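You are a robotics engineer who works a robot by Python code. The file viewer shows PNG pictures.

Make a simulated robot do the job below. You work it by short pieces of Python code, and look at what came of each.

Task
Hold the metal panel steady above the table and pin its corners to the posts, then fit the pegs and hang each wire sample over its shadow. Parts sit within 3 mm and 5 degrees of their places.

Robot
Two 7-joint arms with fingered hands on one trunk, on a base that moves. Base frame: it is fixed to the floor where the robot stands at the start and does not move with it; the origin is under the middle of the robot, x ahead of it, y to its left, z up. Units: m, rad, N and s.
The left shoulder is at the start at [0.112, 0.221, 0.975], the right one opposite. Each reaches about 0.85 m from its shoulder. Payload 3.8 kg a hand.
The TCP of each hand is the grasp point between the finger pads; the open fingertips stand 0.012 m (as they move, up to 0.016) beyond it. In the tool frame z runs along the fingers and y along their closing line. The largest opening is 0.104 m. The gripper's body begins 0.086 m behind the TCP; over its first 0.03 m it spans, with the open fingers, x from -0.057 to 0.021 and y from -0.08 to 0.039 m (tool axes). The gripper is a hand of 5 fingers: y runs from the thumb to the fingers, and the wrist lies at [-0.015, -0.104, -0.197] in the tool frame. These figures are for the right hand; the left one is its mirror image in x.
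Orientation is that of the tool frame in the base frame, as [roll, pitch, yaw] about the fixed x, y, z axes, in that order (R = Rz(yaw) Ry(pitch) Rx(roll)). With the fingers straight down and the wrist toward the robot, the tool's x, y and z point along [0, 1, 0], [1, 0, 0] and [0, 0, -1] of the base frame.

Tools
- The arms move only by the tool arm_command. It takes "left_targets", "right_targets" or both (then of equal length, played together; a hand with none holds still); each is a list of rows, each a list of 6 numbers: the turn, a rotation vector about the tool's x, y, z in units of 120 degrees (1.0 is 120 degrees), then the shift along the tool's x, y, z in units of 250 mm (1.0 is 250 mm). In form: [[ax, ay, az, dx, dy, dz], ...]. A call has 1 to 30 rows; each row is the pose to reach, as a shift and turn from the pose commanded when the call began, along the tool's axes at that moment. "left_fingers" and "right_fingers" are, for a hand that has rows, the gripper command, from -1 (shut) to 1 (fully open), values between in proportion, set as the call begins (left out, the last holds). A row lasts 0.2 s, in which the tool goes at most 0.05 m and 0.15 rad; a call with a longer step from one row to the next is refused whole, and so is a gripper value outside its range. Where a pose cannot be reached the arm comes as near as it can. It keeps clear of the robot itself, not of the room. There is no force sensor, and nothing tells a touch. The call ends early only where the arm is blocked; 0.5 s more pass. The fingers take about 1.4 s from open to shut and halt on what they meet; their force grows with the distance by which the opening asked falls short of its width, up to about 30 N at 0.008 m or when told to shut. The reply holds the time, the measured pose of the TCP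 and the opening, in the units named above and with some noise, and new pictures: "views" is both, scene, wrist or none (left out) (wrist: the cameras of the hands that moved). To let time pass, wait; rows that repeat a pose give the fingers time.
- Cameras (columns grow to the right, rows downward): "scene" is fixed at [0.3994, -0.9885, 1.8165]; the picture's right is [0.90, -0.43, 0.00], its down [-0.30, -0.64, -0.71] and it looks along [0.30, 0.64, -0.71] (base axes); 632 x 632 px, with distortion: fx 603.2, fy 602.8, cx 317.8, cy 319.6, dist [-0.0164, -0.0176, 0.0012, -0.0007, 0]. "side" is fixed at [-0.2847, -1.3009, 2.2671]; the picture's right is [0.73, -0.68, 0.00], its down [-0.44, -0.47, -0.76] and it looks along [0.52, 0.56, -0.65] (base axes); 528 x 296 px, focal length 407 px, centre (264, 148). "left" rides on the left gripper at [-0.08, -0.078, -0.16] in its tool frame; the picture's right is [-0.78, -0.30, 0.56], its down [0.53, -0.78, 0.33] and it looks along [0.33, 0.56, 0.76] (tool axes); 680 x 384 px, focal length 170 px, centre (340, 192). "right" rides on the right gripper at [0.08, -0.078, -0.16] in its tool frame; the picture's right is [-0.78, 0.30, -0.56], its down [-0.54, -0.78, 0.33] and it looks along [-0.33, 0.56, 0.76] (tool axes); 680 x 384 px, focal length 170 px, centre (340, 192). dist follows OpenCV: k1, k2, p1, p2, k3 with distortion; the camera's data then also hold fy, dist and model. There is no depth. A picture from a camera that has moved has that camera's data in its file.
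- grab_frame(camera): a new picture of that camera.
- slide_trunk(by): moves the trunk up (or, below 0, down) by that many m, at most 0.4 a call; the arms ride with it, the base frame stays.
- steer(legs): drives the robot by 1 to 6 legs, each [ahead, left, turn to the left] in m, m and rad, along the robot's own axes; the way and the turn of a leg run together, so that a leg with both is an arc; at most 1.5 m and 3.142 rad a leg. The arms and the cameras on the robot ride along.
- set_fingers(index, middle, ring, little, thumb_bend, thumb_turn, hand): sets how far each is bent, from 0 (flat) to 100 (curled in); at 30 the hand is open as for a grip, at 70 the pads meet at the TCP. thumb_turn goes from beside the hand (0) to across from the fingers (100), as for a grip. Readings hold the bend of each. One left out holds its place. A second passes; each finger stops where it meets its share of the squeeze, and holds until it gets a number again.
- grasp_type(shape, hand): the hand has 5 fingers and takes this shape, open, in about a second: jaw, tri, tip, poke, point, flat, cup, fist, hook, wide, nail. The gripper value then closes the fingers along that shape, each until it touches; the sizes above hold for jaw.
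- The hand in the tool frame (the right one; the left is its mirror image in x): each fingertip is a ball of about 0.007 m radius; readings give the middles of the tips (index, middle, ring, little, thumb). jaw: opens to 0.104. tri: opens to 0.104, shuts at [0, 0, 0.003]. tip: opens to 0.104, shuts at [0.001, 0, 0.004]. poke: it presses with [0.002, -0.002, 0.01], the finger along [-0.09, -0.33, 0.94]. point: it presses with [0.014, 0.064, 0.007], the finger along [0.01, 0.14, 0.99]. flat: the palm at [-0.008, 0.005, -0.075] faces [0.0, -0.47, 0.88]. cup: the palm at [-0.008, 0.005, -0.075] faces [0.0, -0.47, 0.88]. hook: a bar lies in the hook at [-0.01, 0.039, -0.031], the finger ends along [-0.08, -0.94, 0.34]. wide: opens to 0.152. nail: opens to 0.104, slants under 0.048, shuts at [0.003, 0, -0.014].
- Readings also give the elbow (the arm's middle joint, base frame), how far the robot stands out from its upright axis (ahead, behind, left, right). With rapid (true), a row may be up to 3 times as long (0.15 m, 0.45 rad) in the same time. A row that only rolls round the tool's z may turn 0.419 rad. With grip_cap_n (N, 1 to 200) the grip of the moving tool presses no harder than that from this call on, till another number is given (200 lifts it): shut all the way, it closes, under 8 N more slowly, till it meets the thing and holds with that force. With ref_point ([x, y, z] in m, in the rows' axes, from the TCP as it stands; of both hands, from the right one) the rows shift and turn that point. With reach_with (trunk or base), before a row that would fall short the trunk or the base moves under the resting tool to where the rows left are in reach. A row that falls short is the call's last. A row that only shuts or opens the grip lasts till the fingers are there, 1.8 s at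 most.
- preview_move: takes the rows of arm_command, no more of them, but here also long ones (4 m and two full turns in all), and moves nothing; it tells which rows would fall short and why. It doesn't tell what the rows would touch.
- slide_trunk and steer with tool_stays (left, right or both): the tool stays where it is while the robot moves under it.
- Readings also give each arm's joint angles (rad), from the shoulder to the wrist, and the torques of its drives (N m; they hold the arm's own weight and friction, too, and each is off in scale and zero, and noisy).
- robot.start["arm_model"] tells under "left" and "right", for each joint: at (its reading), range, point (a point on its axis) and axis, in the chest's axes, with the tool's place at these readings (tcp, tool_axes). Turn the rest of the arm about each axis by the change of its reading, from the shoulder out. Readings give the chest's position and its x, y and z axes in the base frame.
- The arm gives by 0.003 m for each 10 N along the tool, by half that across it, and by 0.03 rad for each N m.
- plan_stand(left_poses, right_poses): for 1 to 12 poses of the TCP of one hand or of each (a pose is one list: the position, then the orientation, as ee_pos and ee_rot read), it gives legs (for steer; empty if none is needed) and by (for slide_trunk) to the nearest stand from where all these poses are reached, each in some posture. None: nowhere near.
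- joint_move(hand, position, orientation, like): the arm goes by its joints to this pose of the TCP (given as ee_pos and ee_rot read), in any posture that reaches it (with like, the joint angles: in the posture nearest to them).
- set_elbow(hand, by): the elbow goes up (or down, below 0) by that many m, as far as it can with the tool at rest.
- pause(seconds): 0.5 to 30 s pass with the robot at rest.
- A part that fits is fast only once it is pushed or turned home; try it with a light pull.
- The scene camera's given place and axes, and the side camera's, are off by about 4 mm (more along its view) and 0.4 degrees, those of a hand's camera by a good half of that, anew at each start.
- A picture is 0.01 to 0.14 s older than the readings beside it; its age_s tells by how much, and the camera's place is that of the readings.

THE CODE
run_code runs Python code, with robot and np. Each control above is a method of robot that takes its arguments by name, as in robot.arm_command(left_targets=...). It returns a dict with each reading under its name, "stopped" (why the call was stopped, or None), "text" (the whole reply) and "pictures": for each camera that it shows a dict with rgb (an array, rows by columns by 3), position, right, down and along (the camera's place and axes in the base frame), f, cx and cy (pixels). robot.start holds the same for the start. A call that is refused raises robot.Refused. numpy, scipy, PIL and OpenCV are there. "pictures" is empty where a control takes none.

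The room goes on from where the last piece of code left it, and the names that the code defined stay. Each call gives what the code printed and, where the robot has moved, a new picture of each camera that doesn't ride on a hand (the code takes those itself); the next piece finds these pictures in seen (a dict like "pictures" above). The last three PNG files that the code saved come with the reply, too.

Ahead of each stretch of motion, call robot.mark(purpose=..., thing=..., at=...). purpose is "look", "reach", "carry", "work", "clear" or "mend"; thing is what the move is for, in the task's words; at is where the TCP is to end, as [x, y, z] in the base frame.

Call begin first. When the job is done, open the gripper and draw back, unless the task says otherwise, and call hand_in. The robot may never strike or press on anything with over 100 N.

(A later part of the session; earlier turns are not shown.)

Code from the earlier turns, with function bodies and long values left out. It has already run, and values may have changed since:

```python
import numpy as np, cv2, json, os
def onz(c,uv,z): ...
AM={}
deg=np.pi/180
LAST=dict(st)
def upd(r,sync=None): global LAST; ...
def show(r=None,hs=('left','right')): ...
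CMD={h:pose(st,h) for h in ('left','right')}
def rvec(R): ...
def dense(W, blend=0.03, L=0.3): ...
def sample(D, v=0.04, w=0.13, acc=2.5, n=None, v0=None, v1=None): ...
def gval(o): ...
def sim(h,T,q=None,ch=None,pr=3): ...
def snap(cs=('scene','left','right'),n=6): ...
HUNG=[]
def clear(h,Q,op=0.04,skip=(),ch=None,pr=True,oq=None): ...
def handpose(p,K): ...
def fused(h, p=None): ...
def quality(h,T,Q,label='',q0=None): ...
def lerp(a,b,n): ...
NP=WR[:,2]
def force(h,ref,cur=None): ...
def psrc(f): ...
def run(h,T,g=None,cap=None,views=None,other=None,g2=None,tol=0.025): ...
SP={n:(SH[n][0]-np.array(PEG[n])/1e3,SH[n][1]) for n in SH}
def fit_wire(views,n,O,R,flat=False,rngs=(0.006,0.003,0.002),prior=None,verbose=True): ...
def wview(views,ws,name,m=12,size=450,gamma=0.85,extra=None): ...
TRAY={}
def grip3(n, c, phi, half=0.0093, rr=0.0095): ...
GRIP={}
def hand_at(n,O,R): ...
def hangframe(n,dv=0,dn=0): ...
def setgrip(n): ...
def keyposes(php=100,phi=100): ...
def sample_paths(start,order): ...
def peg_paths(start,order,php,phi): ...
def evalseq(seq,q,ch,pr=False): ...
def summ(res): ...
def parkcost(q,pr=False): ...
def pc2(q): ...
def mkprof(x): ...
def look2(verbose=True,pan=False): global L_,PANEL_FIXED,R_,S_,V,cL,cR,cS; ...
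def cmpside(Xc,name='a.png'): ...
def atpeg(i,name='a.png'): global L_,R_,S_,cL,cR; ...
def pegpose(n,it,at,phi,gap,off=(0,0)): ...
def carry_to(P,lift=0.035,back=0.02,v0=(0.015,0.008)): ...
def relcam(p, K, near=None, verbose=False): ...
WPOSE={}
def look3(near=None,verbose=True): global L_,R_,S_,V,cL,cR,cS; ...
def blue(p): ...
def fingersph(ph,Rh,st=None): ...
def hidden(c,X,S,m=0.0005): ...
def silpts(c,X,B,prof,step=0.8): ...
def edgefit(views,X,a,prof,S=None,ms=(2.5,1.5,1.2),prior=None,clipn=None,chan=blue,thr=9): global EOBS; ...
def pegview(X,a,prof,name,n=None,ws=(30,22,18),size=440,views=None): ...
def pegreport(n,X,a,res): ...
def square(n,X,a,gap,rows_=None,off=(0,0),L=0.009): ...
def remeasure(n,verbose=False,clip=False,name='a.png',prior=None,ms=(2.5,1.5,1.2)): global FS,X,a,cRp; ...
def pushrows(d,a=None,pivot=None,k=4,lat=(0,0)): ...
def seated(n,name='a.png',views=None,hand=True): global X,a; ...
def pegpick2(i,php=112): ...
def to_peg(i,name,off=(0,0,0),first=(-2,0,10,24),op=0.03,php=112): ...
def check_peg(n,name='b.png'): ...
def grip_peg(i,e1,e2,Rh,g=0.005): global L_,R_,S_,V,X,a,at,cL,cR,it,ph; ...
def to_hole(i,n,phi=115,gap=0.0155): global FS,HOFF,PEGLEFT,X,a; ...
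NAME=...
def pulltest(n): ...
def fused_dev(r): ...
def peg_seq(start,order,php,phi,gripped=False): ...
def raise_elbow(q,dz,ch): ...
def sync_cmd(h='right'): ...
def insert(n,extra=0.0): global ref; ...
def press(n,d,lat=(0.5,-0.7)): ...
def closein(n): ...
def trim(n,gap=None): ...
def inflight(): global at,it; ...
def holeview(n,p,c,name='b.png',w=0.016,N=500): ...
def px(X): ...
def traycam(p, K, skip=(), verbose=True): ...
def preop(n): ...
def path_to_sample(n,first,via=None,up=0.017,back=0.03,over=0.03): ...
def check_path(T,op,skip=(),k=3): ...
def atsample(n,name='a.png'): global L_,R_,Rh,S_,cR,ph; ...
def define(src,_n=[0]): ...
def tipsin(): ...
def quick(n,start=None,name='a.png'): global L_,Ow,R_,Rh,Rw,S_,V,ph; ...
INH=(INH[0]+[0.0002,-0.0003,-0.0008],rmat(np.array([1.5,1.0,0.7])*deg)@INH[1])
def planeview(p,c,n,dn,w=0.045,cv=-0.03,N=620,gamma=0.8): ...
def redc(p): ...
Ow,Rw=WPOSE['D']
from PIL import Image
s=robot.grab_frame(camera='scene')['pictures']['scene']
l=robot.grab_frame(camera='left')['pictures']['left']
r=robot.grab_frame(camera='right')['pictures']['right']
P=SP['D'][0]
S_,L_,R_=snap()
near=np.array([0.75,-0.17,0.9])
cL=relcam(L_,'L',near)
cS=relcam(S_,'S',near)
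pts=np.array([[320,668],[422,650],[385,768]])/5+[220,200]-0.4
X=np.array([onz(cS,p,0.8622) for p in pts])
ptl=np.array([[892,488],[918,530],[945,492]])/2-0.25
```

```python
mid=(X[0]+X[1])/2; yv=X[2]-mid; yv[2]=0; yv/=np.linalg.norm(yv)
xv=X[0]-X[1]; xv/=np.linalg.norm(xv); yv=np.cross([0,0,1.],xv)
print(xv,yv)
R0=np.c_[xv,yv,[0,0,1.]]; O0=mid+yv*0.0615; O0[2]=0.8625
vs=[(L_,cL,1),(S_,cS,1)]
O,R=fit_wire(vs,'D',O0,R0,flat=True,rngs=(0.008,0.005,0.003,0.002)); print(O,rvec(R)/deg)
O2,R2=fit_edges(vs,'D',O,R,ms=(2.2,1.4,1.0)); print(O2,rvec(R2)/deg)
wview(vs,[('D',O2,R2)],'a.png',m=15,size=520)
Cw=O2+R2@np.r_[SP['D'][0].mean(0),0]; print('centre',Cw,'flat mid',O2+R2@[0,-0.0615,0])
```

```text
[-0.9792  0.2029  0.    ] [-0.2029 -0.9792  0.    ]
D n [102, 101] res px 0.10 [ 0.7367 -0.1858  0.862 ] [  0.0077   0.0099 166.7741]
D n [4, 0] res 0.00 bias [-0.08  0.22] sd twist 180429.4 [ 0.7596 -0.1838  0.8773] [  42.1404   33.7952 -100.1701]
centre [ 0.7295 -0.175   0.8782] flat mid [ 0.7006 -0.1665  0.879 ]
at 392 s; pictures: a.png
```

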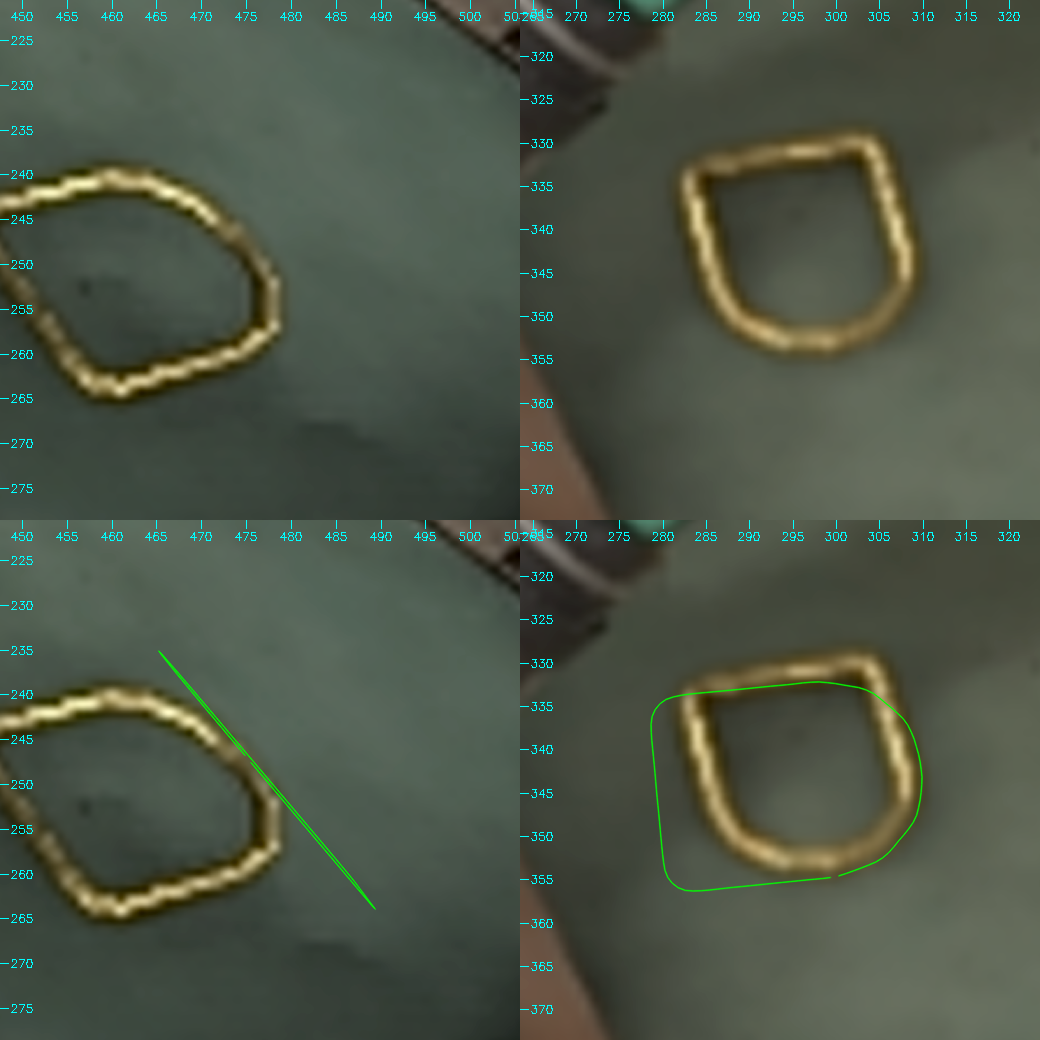

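```python
DT=(O,R); TRAY0D=TRAY['D']; GRIPD0=GRIP['D']
P=SP['D'][0]; seg=np.linalg.norm(np.diff(P,axis=0),axis=1); com=((P[1:]+P[:-1])/2*seg[:,None]).sum(0)/seg.sum(); print('com',com,'len',seg.sum())
print(np.round(P[::4]*1e3,1).tolist())
print(AM['right']['rng'])
def nailgrip(pt,phi,zt=-0.008):
    y=np.array([np.cos(phi*deg),np.sin(phi*deg),0]); z=np.array([0,0,-1.]); x=np.cross(y,z); Rg=np.c_[x,y,z]
    return (np.r_[pt,0]-Rg@np.array([0.003,0,zt]),Rg,0.005)
cand={'far180':nailgrip([-0.0242,com[1]],180),'near180':nailgrip([0.0242,com[1]],180),'arc135':nailgrip([-0.0171,-0.0034],135),'cor135':nailgrip([0.022,-0.0593],135),'flat90':nailgrip([0,-0.0615],90)}
for k,g in cand.items():
    GRIP['D']=g; pk=hand_at('D',*DT); hg=hand_at('D',*restframe('D'))
    print('==',k,np.round(pk[0],3))
    T=pick_path(CMD['right'],'D',first=(3,14),back=0.02,out=0.02,pk=pk); T+=lerp(T[-1],pk,2); Q=sim('right',T,pr=0); quality('right',T,Q,'pick'); clear('right',Q[4:],0.015,('table',))
    T2=hang_path(pk,hand_at('D',*restframe('D',7,24)),out=0.03); T2+=lerp(T2[-1],hg,2); Q2=sim('right',T2,q=Q[-1],pr=0); quality('right',T2,Q2,'hang',q0=Q[-1]); clear('right',Q2,0.005,('table',))
GRIP['D']=GRIPD0
```

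```text
com [-0.0003 -0.0316] len 0.19761414036952174
[[23.8, -19.0], [21.9, -11.4], [18.1, -4.8], [12.6, 0.5], [5.5, 3.2], [-2.1, 3.6], [-9.5, 2.1], [-15.9, -2.2], [-20.9, -8.0], [-23.2, -15.5], [-24.2, -23.3], [-24.1, -31.3], [-24.1, -39.3], [-24.1, -47.2], [-23.9, -55.2], [-19.6, -60.9], [-11.8, -61.5], [-3.8, -61.5], [4.2, -61.4], [12.1, -61.4], [19.9, -60.7], [23.9, -54.9], [24.0, -46.9], [24.0, -38.9], [24.0, -31.0], [24.1, -23.0]]
[[-1.1519  2.9671]
 [-0.4014  2.5656]
 [-2.5656  2.5656]
 [ 0.0349  2.5133]
 [-2.8623  2.8623]
 [-2.0071  2.0071]
 [-3.002   3.002 ]]
== far180 [ 0.767 -0.164  0.854]
pick n 20 end [ 0.92  0.29 -1.16  1.15  0.3  -1.22  1.28] margin 0.49 maxdq 0.15 travel 4.9 min|j6| 1.22 err 0.0000 elbow [ 0.44 -0.39  1.11]
clear mm: PD 27@0, panel 31@11, rack 47@0, rack2 52@0, Hpear 61@0, HS 62@0
hang n 24 end [ 1.36  0.69 -1.82  1.57 -0.84 -0.61  0.74] margin 0.65 maxdq 0.10 travel 5.5 min|j6| 0.61 err 0.0000 elbow [ 0.46 -0.5   1.21]
clear mm: panel 1@23, PD 10@21, HS 14@23, Ptri 22@23, Hpear 37@23, Hring 59@23
== near180 [ 0.72  -0.152  0.854]
pick n 20 end [ 0.84  0.35 -1.16  1.37  0.23 -1.33  1.35] margin 0.49 maxdq 0.15 travel 4.6 min|j6| 1.33 err 0.0000 elbow [ 0.43 -0.41  1.09]
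clear mm: rack 12@15, PD 30@0, rack2 52@0, panel 53@0, HS 64@0, Hpear 65@0
hang n 24 end [ 1.31  0.83 -1.76  1.63 -0.97 -0.55  0.81] margin 0.56 maxdq 0.11 travel 5.8 min|j6| 0.55 err 0.0000 elbow [ 0.44 -0.53  1.21]
clear mm: PD -2@23, panel 1@23, Hpear 14@23, rack 16@0, HS 28@23, Pcotter 32@23
== arc135 [ 0.752 -0.188  0.854]
pick n 22 end [ 0.86 -0.02 -0.79  0.85 -0.1  -1.62  1.73] margin 0.24 maxdq 0.13 travel 4.7 min|j6| 1.48 err 0.0000 elbow [ 0.43 -0.31  1.09]
clear mm: Ptri 10@12, PD 25@0, panel 35@13, rack 41@17, rack2 47@0, NBL 47@17
hang n 24 end [ 1.21  0.61 -1.76  1.44 -1.22 -1.06  1.61] margin 0.23 maxdq 0.12 travel 5.8 min|j6| 1.06 err 0.0000 elbow [ 0.46 -0.48  1.17]
clear mm: PD -7@22, panel 1@23, HS 5@23, Hpear 7@23, Ptri 16@2, rack 42@0
== cor135 [ 0.726 -0.125  0.854]
pick n 22 end [ 0.87 -0.19 -0.77  0.72 -0.18 -1.64  1.79] margin 0.21 maxdq 0.13 travel 4.9 min|j6| 1.48 err 0.0000 elbow [ 0.42 -0.26  1.1 ]
clear mm: rack 15@17, PD 27@0, rack2 47@0, belly 48@17, NBL 48@17, panel 51@0
hang n 24 end [ 1.13  0.62 -1.79  1.32 -1.35 -1.12  1.76] margin 0.22 maxdq 0.12 travel 6.2 min|j6| 1.12 err 0.0000 elbow [ 0.44 -0.48  1.15]
clear mm: rack -4@23, panel 1@23, PD 15@23, rack2 18@19, Pcotter 29@23, Hpear 41@23
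== flat90 [ 0.748 -0.125  0.854]
pick n 25 end [ 0.99 -0.37 -0.23  0.43 -0.45 -1.91  2.35] margin 0.01 maxdq 0.22 travel 6.1 min|j6| 1.48 err 0.0749 elbow [ 0.42 -0.22  1.15]
clear mm: Ptri -16@15, rack -4@20, panel 16@15, PD 23@0, rack2 25@20, HS 29@15
hang n 24 end [ 1.36  0.05 -2.56  0.95 -0.35 -1.78  2.63] margin 0.00 maxdq 1.20 travel 9.0 min|j6| 1.77 err 0.0742 elbow [ 0.48 -0.33  1.18]
clear mm: Ptri -19@3, rack -3@23, panel 1@23, rack2 14@23, PD 15@23, HS 24@3
at 392 s; pictures: none, as the robot has not moved
```

```python
GRIP['D']=cand['far180']; TRAY['D']=DT
pk=hand_at('D',*DT)
robot.mark(purpose='mend',thing='wire sample: '+NAME['D']+' (fell to the bench)',at=[float(x) for x in pk[0]])
p,R0=CMD['right']
run('right',[(p,R0),(p,R0)]+[(p+NP*d/1e3,R0) for d in (3,14,36,52)],g=gval(0.082))
r=upd(robot.grasp_type(shape='nail',hand='right')); show(hs=('right',)); print(np.round(np.array(LAST['right_fingertips'])*1e3,1).tolist())
start=CMD['right']; B=(pk[0]+[0,0,0.06],pk[1]); Pre=(pk[0]+[0,0,0.03],pk[1])
T=sample(dense([start,bulge(start,B,0.012),B,Pre],[0.12,0.025]),v=0.045,w=0.14,v1=(0.012,0.005)); T=retime(T)
c,ok=check_path(T,0.05,k=0); print(len(T))
```

```text
right [ 0.7607 -0.1691  1.0645] [1.583 0.053 1.499] open 0.0943  dev mm [-1.4 -0.8 -0.7] mrad [-5.  6. -5.]
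   q [0.953, 0.466, -1.63, 1.401, -1.257, -1.571, 2.032] tau [14.21, 0.09, 5.98, 2.2, -0.79, -0.5, -0.06] bend [33.0, 92.0, 95.0, 96.0, 34.0, 98.0]
t 395.5 base [0.1546, -0.1506, 0.134] chest [0.1356, -0.1514, 1.2785] [0.9906, 0.1327, -0.0321]
[[-0.1, 54.3, 4.7], [-9.2, -4.7, -46.0], [-25.6, -7.5, -55.7], [-36.2, -7.9, -62.1], [-0.3, -59.1, 0.4]]
 n 16 end [ 0.96  0.33 -1.16  1.23  0.33 -1.28  1.26] margin 0.45 maxdq 0.15 travel 4.3 min|j6| 1.28 err 0.0000 elbow [ 0.45 -0.4   1.12]
clear mm: table 12@15, panel 21@11, PD 28@1, rack 37@0, rack2 42@0, Hpear 49@0
every row is in reach
right fingertips at the last pose, as now bent (base frame): [[0.821, -0.177, 0.88], [0.76, -0.172, 0.93], [0.754, -0.186, 0.939], [0.75, -0.197, 0.946], [0.709, -0.15, 0.882]]
16
at 396 s; pictures: scene, side
```

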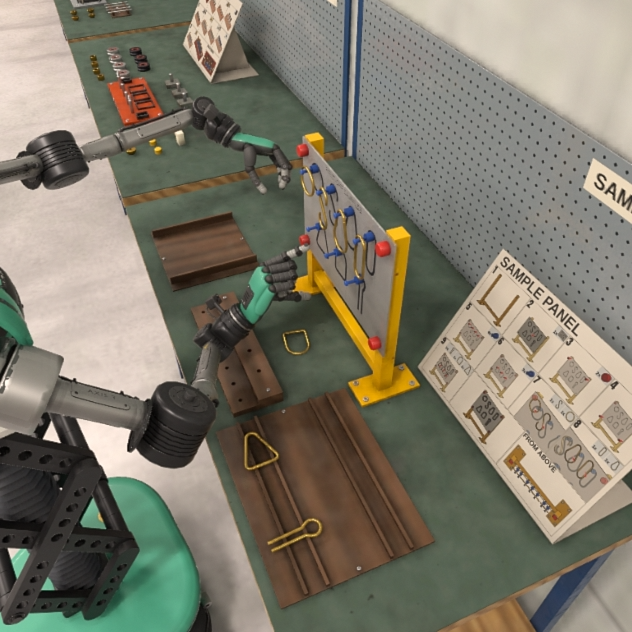

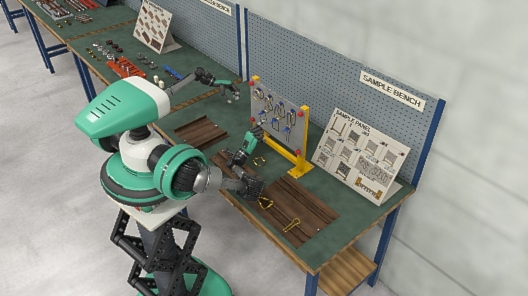

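```python
Pre=(pk[0]+[0,0,0.021],pk[1])
T=sample(dense([start,bulge(start,B,0.012),B,Pre],[0.12,0.025]),v=0.045,w=0.14,v1=(0.012,0.005)); T=retime(T)
c,ok=check_path(T,0.02,skip=('table',),k=0); assert ok and c>0.01
run('right',T,g=gval(0.015)); show(hs=('right',)); print(np.round(np.array(LAST['right_fingertips'])*1e3,1).tolist())
S_,L_,R_=snap()
Image.fromarray(R_['rgb'].astype(np.uint8)).resize((1360,768),Image.BICUBIC).save('c.png')
Image.fromarray(L_['rgb'].astype(np.uint8)[170:310,400:540]).resize((840,840),Image.BICUBIC).save('b.png')
Image.fromarray(S_['rgb'].astype(np.uint8)[260:380,230:350]).resize((840,840),Image.BICUBIC).save('a.png')
```

```text
n 16 end [ 0.95  0.32 -1.16  1.21  0.32 -1.26  1.27] margin 0.45 maxdq 0.15 travel 4.4 min|j6| 1.26 err 0.0000 elbow [ 0.45 -0.4   1.11]
clear mm: panel 29@12, PD 31@0, rack 37@0, rack2 42@0, Hpear 59@0, HS 59@0
every row is in reach
right fingertips at the last pose, as now bent (base frame): [[0.821, -0.177, 0.871], [0.76, -0.172, 0.922], [0.754, -0.186, 0.931], [0.75, -0.197, 0.937], [0.709, -0.15, 0.874]]
right [ 0.7671 -0.1635  0.8738] [ 3.138 -0.002  1.339] open 0.0154  dev mm [ 0.3  0.  -1.2] mrad [ 1. -4. -1.]
   q [0.946, 0.319, -1.155, 1.215, 0.319, -1.265, 1.269] tau [16.14, -0.47, 5.44, 3.39, -0.8, 0.22, -0.01] bend [73.0, 93.0, 95.0, 96.0, 50.0, 100.0]
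t 402.0 base [0.1546, -0.1506, 0.134] chest [0.1359, -0.1513, 1.2778] [0.9906, 0.1327, -0.0326]
[[2.8, 14.8, -13.7], [-8.6, -3.3, -47.4], [-24.8, -7.0, -54.8], [-36.9, -8.5, -60.8], [3.0, -14.8, -15.5]]
at 402 s; pictures: scene, side, c.png, b.png, a.png
```

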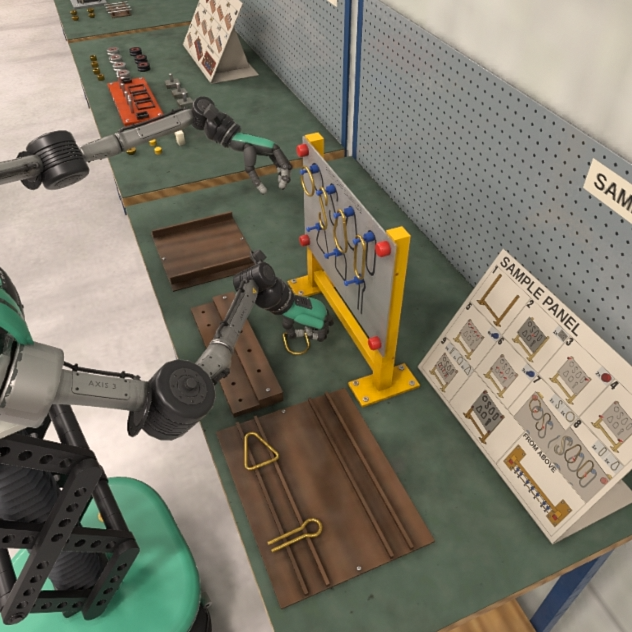

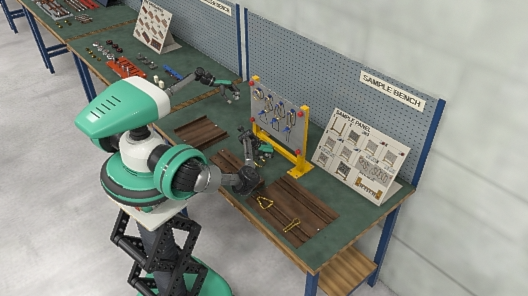

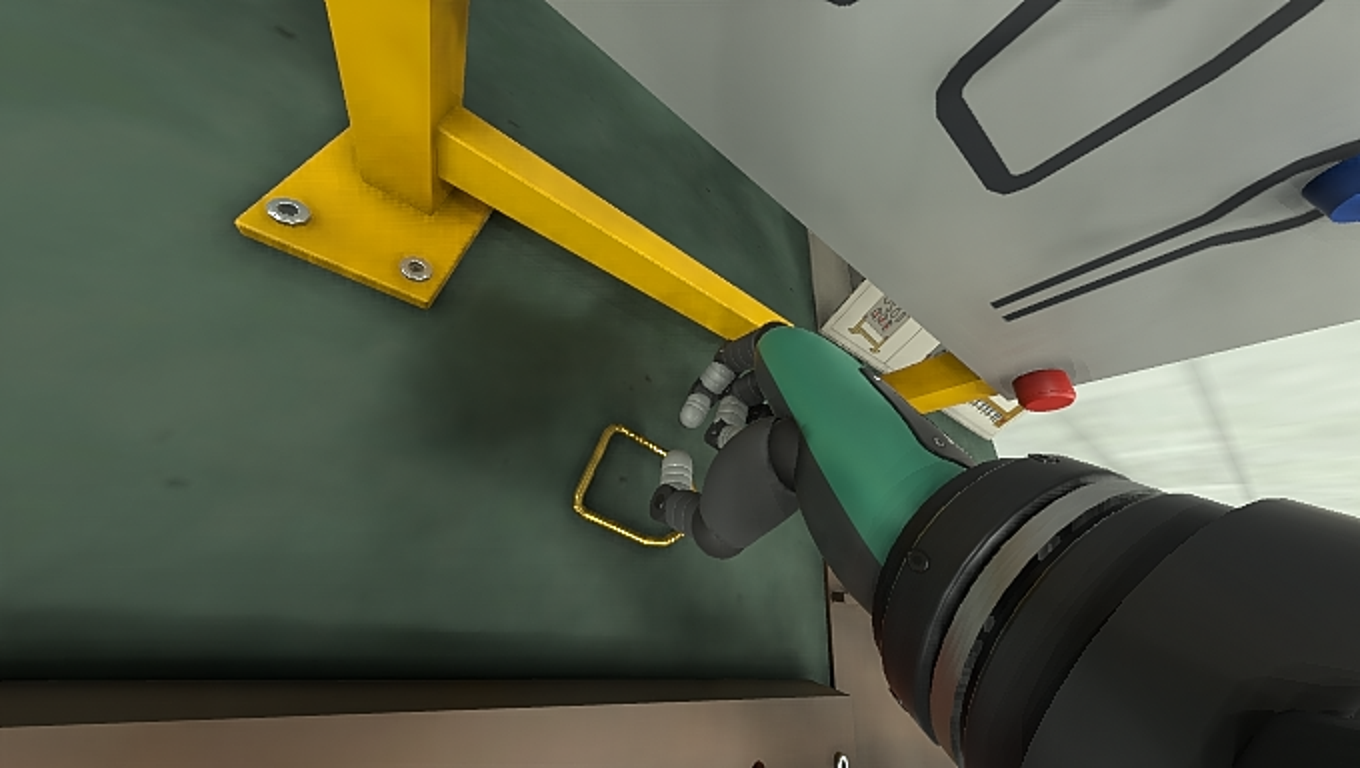

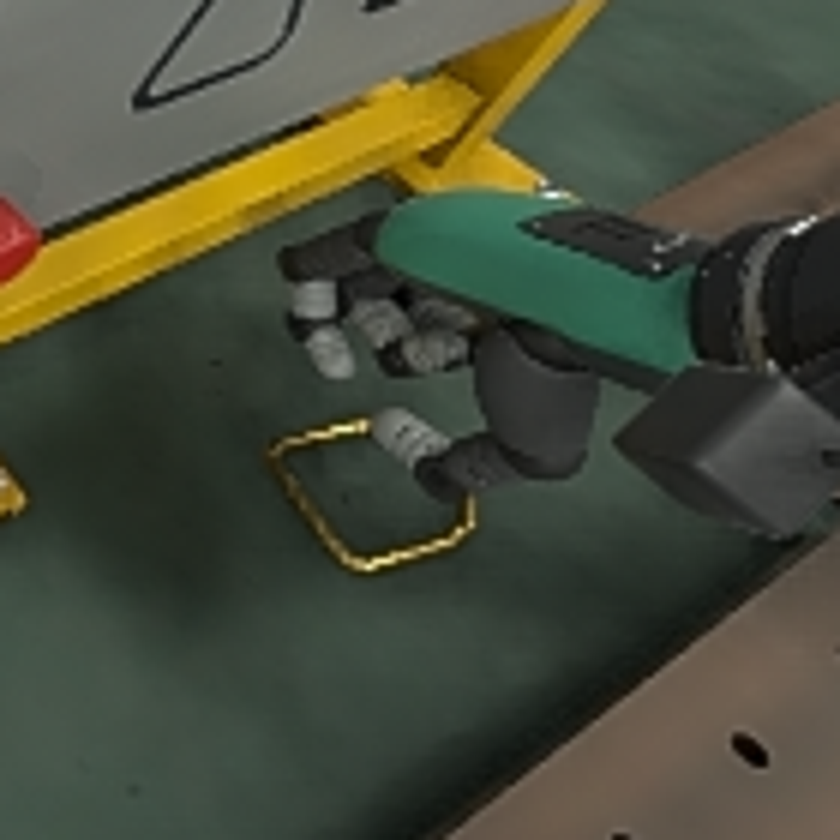

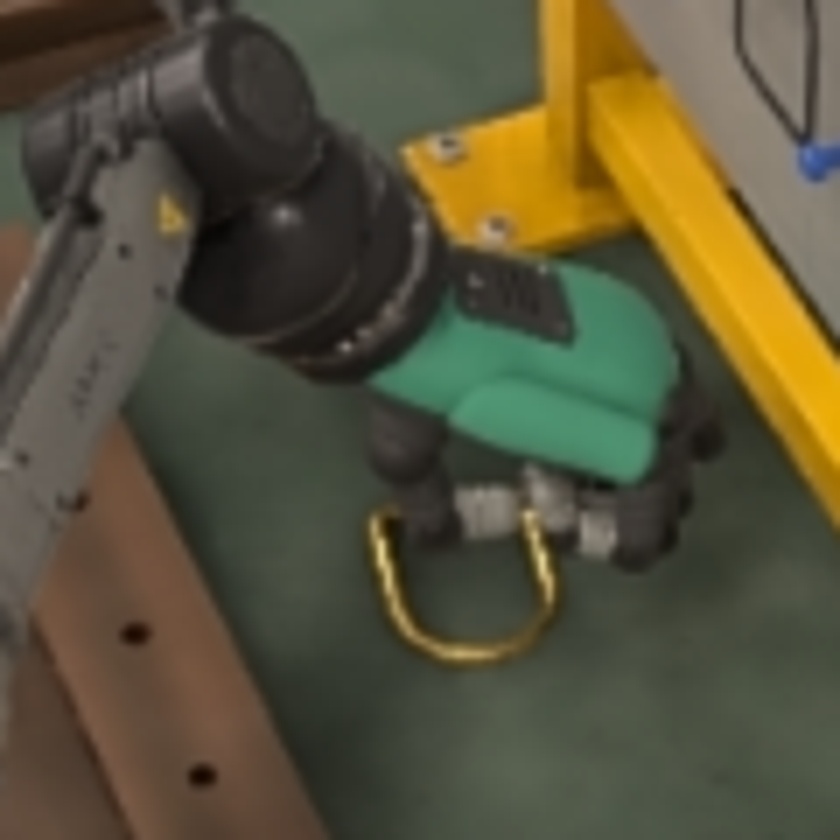

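```python
near=np.array([0.77,-0.16,0.9]); cR=relcam(R_,'R',near); cL=relcam(L_,'L',near); cS=relcam(S_,'S',near)
ph,Rh=handpose(R_,'R'); pf,Rf=fused('right',R_)
print('hand cam',ph,'fused',pf,'read',LAST['right_ee_pos'])
O1,R1=fit_wire([(R_,cR,1)],'D',*DT,flat=True,rngs=(0.003,0.002),prior=lambda O,R:np.array([(O[2]-0.8622)/0.0001])); print(np.round((O1-DT[0])*1e3,1),rvec(R1@DT[1].T)/deg)
O2,R2=fit_wire([(R_,cR,1),(L_,cL,1),(S_,cS,1)],'D',*DT,flat=True,rngs=(0.003,0.002)); print(np.round((O2-DT[0])*1e3,1),rvec(R2@DT[1].T)/deg)
tips=np.array(LAST['right_fingertips'])[[0,4]]; W=ph+tips@Rh.T
for O_,Rr in ((O1,R1),(O2,R2)): print('tips in ring frame',np.round((W-O_)@Rr*1e3,1).tolist())
wview([(R_,cR,1),(L_,cL,1),(S_,cS,1)],[('D',O2,R2)],'a.png',m=25,size=450,extra=W)
```

```text
hand cam [ 0.7662 -0.1645  0.8735] fused [ 0.767  -0.164   0.8744] read [0.7671, -0.1635, 0.8738]
D n [76] res px 0.06 [-0.4  0.3  0.2] [ 0.0041 -0.0033  0.3664]
D n [76, 74, 76] res px 0.14 [-0.1  0.2 -0.1] [ 0.0013 -0.0013  0.3906]
tips in ring frame [[-39.2, -29.8, 25.1], [-9.6, -30.2, 26.8]]
tips in ring frame [[-39.0, -29.9, 25.4], [-9.4, -30.3, 27.1]]
at 402 s; pictures: a.png
```

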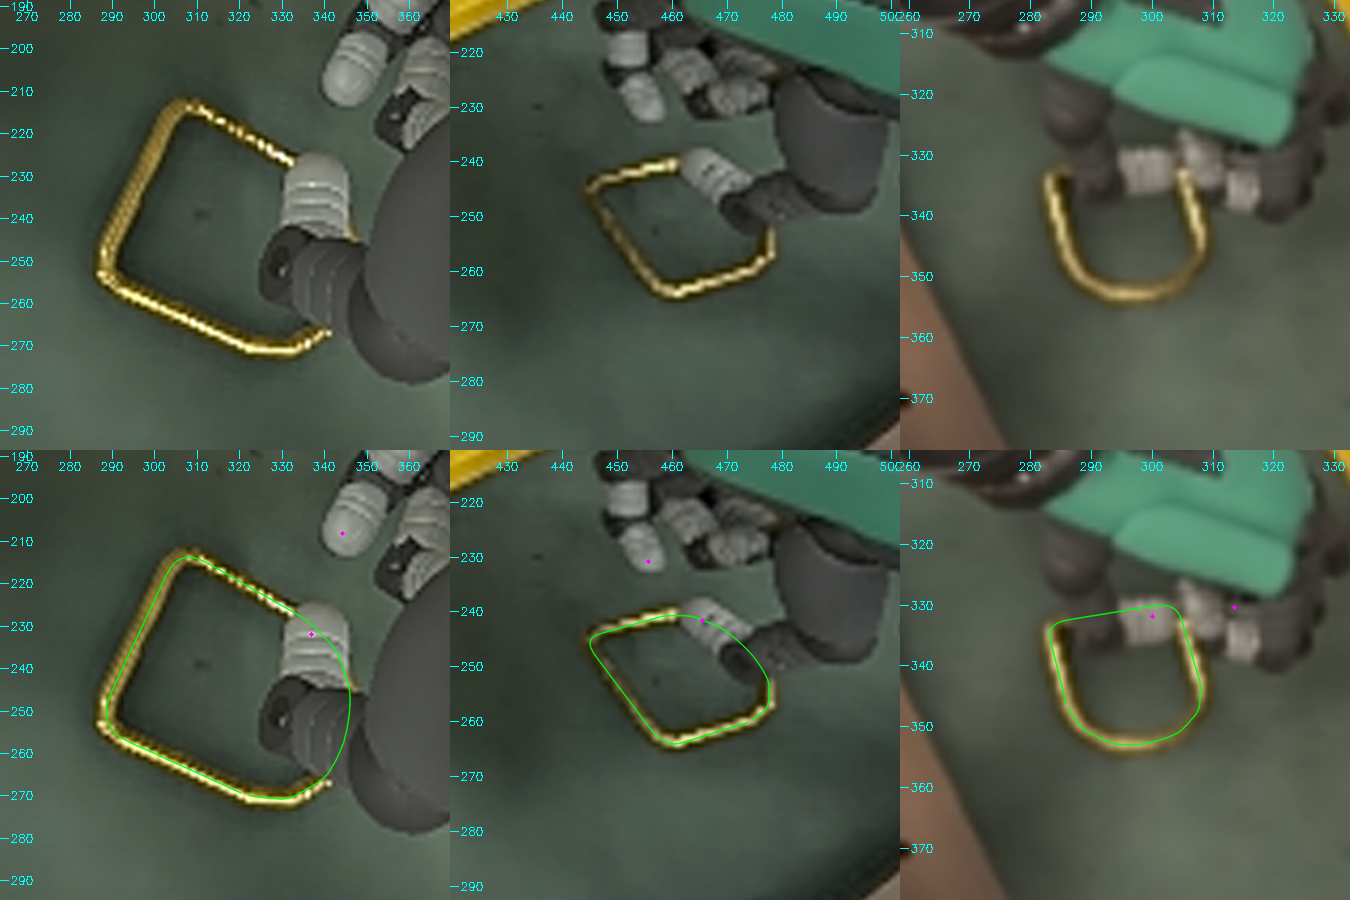

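```python
TRAY['D']=DT=(O2,R2)
ref=dict(LAST); p,R0=CMD['right']; lat=R2[:,1]*-0.0014
run('right',[(p+lat*s+[0,0,-z],R0) for s,z in ((0.5,0.005),(1,0.012),(1,0.017),(1,0.0195))])
print('F',np.round(force('right',ref),1),LAST['right_ee_pos'],np.round(np.array(LAST['right_fingertips'])[[0,4]]*1e3,1).tolist())
for k in range(2):
    F=force('right',ref)
    if F[1]<-2.5: break
    p,R0=CMD['right']; run('right',[(p+[0,0,-0.0015],R0)])
    print('F',np.round(force('right',ref),1),LAST['right_ee_pos'],np.round(np.array(LAST['right_fingertips'])[[0,4]]*1e3,1).tolist())
show(hs=('right',))
S_,L_,R_=snap(); cR=relcam(R_,'R',near); ph,Rh=handpose(R_,'R')
O1,R1=fit_wire([(R_,cR,1)],'D',*DT,flat=True,rngs=(0.003,0.002),prior=lambda O,R:np.array([(O[2]-0.8622)/0.0001])); print(np.round((O1-DT[0])*1e3,1),rvec(R1@DT[1].T)/deg)
tips=np.array(LAST['right_fingertips'])[[0,4]]; W=ph+tips@Rh.T; print('tips in ring frame',np.round((W-O1)@R1*1e3,1).tolist())
wview([(R_,cR,1),(L_,cL,1),(S_,cS,1)],[('D',O1,R1)],'a.png',m=25,size=450,extra=W)
```

```text
F [-0.2 -0.7 -0.4] [0.7664, -0.1637, 0.8543] [[2.8, 14.8, -13.7], [3.0, -14.8, -15.5]]
F [-0.2 -0.3  0.1] [0.7678, -0.1622, 0.8531] [[2.8, 14.8, -13.7], [3.0, -14.8, -15.5]]
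F [ 1.  -1.8  1.2] [0.7678, -0.1621, 0.8526] [[2.8, 14.8, -13.7], [3.0, -14.8, -15.5]]
right [ 0.7678 -0.1621  0.8526] [ 3.139 -0.004  1.341] open 0.0157  dev mm [0.6 0.  0.1] mrad [ 3. -4.  1.]
   q [0.925, 0.293, -1.164, 1.154, 0.293, -1.213, 1.279] tau [14.47, 0.56, 4.73, 2.89, -0.52, -0.1, -0.09] bend [73.0, 93.0, 95.0, 96.0, 50.0, 100.0]
t 404.5 base [0.1546, -0.1506, 0.134] chest [0.1355, -0.1513, 1.2778] [0.9906, 0.1327, -0.0322]
D n [79] res px 0.11 [0.1 0.1 0.3] [ 0.0066 -0.001  -0.2806]
tips in ring frame [[-38.9, -31.0, 3.7], [-9.3, -31.3, 5.4]]
at 404 s; pictures: scene, side, a.png
```

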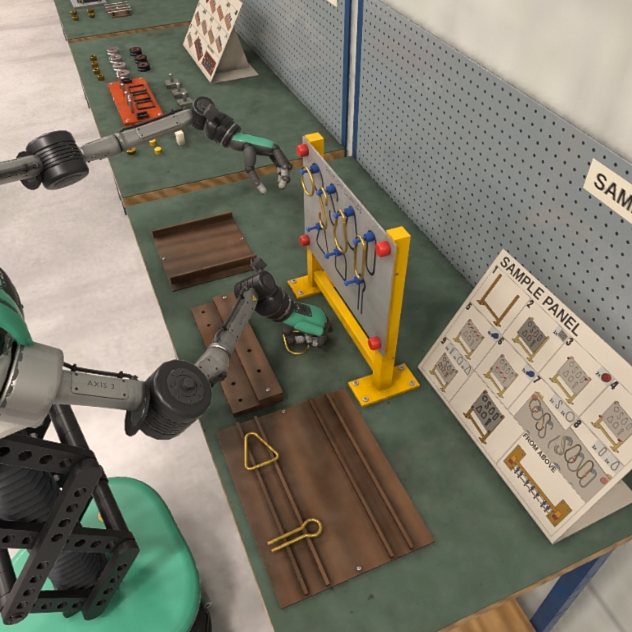

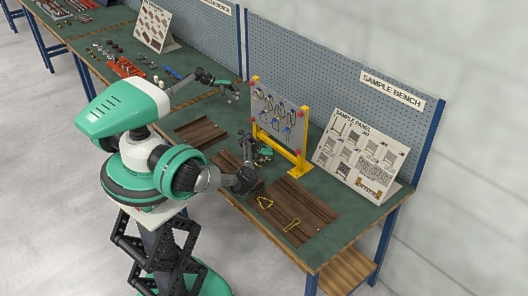

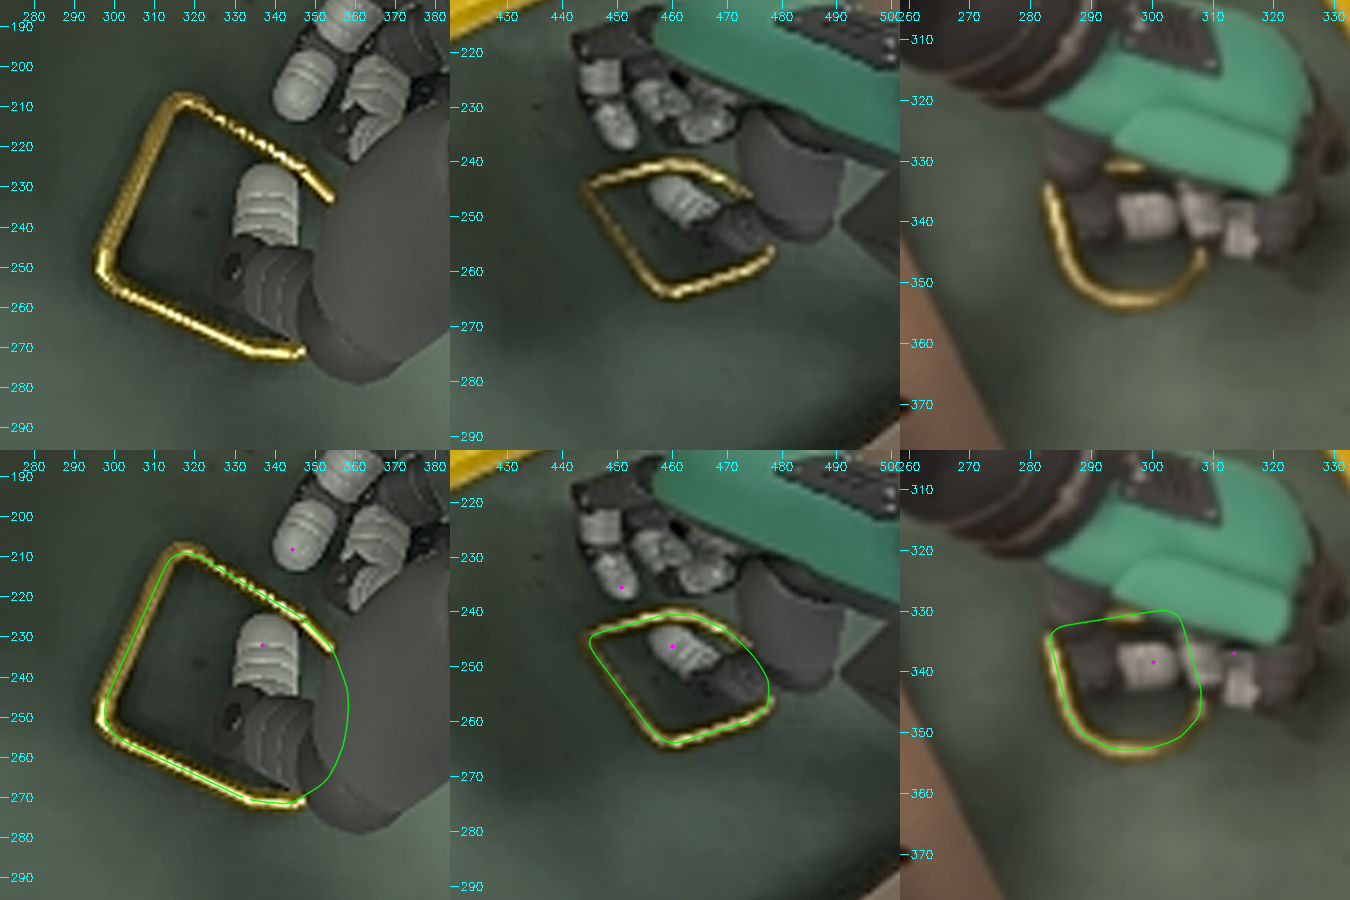

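```python
p,R0=CMD['right']; run('right',[(p+[0,0,-0.0007],R0)])
print('F',np.round(force('right',ref),1),LAST['right_ee_pos'])
run('right',[CMD['right']],g=-1.0,cap=5)
print('F',np.round(force('right',ref),1)); show(hs=('right',))
def nailview(start,name='a.png',flat=False):
    global S_,L_,R_,cR,cL,cS,ph,Rh,Ow,Rw,INH
    S_,L_,R_=snap(); cR=relcam(R_,'R',near,False); cL=relcam(L_,'L',near,False); cS=relcam(S_,'S',near,False); ph,Rh=handpose(R_,'R')
    vs=[(R_,cR,1),(L_,cL,0.8),(S_,cS,0.6)]; st=start(ph,Rh) if callable(start) else start
    Ow,Rw=fit_wire(vs,'D',*st,rngs=(0.005,0.003,0.002)); INH=((Ow-ph)@Rh,Rh.T@Rw)
    print('vs bench',np.round((Ow+Rw@np.r_[com,0]-DT[0]-DT[1]@np.r_[com,0])*1e3,1),'turn',np.round(rvec(DT[1].T@Rw)/deg,1))
    tips=np.array(LAST['right_fingertips'])[[0,4]]; W=ph+tips@Rh.T; print('tips tool',np.round(tips*1e3,1).tolist(),'in ring frame',np.round((W-Ow)@Rw*1e3,1).tolist())
    wview(vs,[('D',Ow,Rw)],name,m=22,size=450,extra=W)
nailview(DT)
```

```text
F [ 1.  -2.2  1.5] [0.768, -0.1623, 0.8529]
F [ 0.1 -3.4  2.7]
right [ 0.7665 -0.165   0.8532] [ 3.137 -0.004  1.338] open 0.0012  dev mm [-0.7 -2.9  1.4] mrad [ 3. -5. -2.]
   q [0.923, 0.295, -1.164, 1.155, 0.291, -1.211, 1.281] tau [13.32, -0.29, 3.9, 2.95, 0.06, -0.08, -0.15] bend [76.0, 93.0, 95.0, 96.0, 50.0, 100.0]
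t 405.9 base [0.1546, -0.1506, 0.134] chest [0.1355, -0.1514, 1.2778] [0.9906, 0.1326, -0.0322]
D n [74, 80, 57] res px 0.10 vs bench [ 0.4 -0.  -0. ] turn [ 0.  -0.2 -0.2]
tips tool [[4.0, 6.3, -14.2], [3.3, -10.3, -15.4]] in ring frame [[-30.9, -31.7, 4.8], [-14.3, -31.0, 5.8]]
at 406 s; pictures: scene, side, a.png
```

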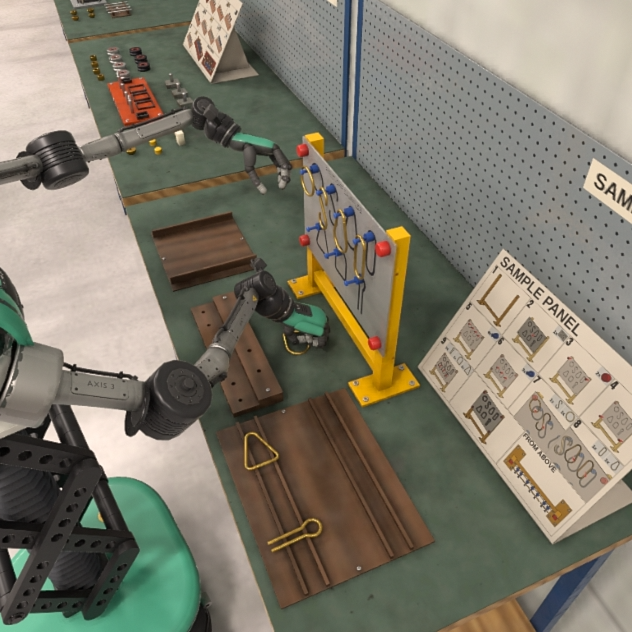

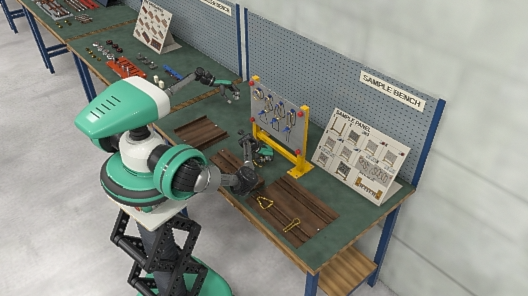

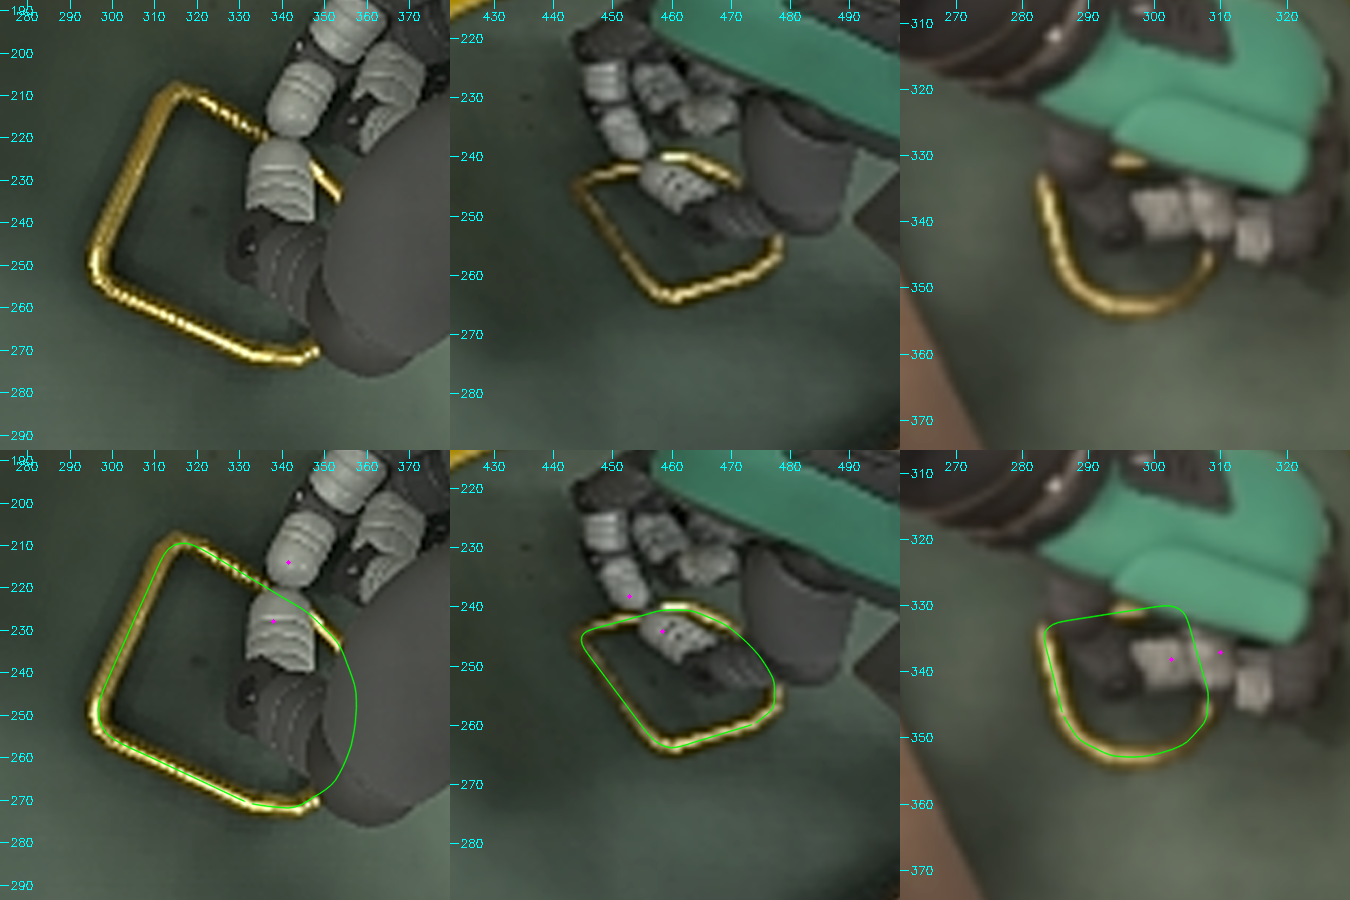

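```python
p,R0=CMD['right']; run('right',[(p+[0,0,z],R0) for z in (0.004,0.011,0.017)])
show(hs=('right',)); old=INH
S_,L_,R_=snap()
Image.fromarray(R_['rgb'].astype(np.uint8)[180:300,270:390]).resize((720,720),Image.BICUBIC).save('c.png')
Image.fromarray(L_['rgb'].astype(np.uint8)[200:290,420:510]).resize((720,720),Image.BICUBIC).save('b.png')
try: nailview(lambda ph,Rh:(ph+Rh@old[0],Rh@old[1]))
except Exception as e: print('fit failed',e)
```

```text
right [ 0.7664 -0.1636  0.8685] [ 3.141 -0.002  1.337] open 0.0001  dev mm [-0.8 -1.5 -0.3] mrad [ 2. -1. -3.]
   q [0.934, 0.309, -1.15, 1.199, 0.304, -1.253, 1.269] tau [17.01, -0.25, 5.6, 3.35, -0.66, 0.1, -0.1] bend [76.0, 97.0, 100.0, 100.0, 50.0, 100.0]
t 406.9 base [0.1546, -0.1506, 0.134] chest [0.1358, -0.1514, 1.2778] [0.9906, 0.1327, -0.0325]
D n [75, 84, 63] res px 0.13 vs bench [-0.4  0.4  9.5] turn [ 9.5 10.7 -1.8]
tips tool [[3.5, 5.1, -12.9], [2.8, -9.5, -15.4]] in ring frame [[-30.6, -30.9, 3.5], [-16.7, -29.2, 8.4]]
at 407 s; pictures: scene, side, c.png, b.png, a.png
```

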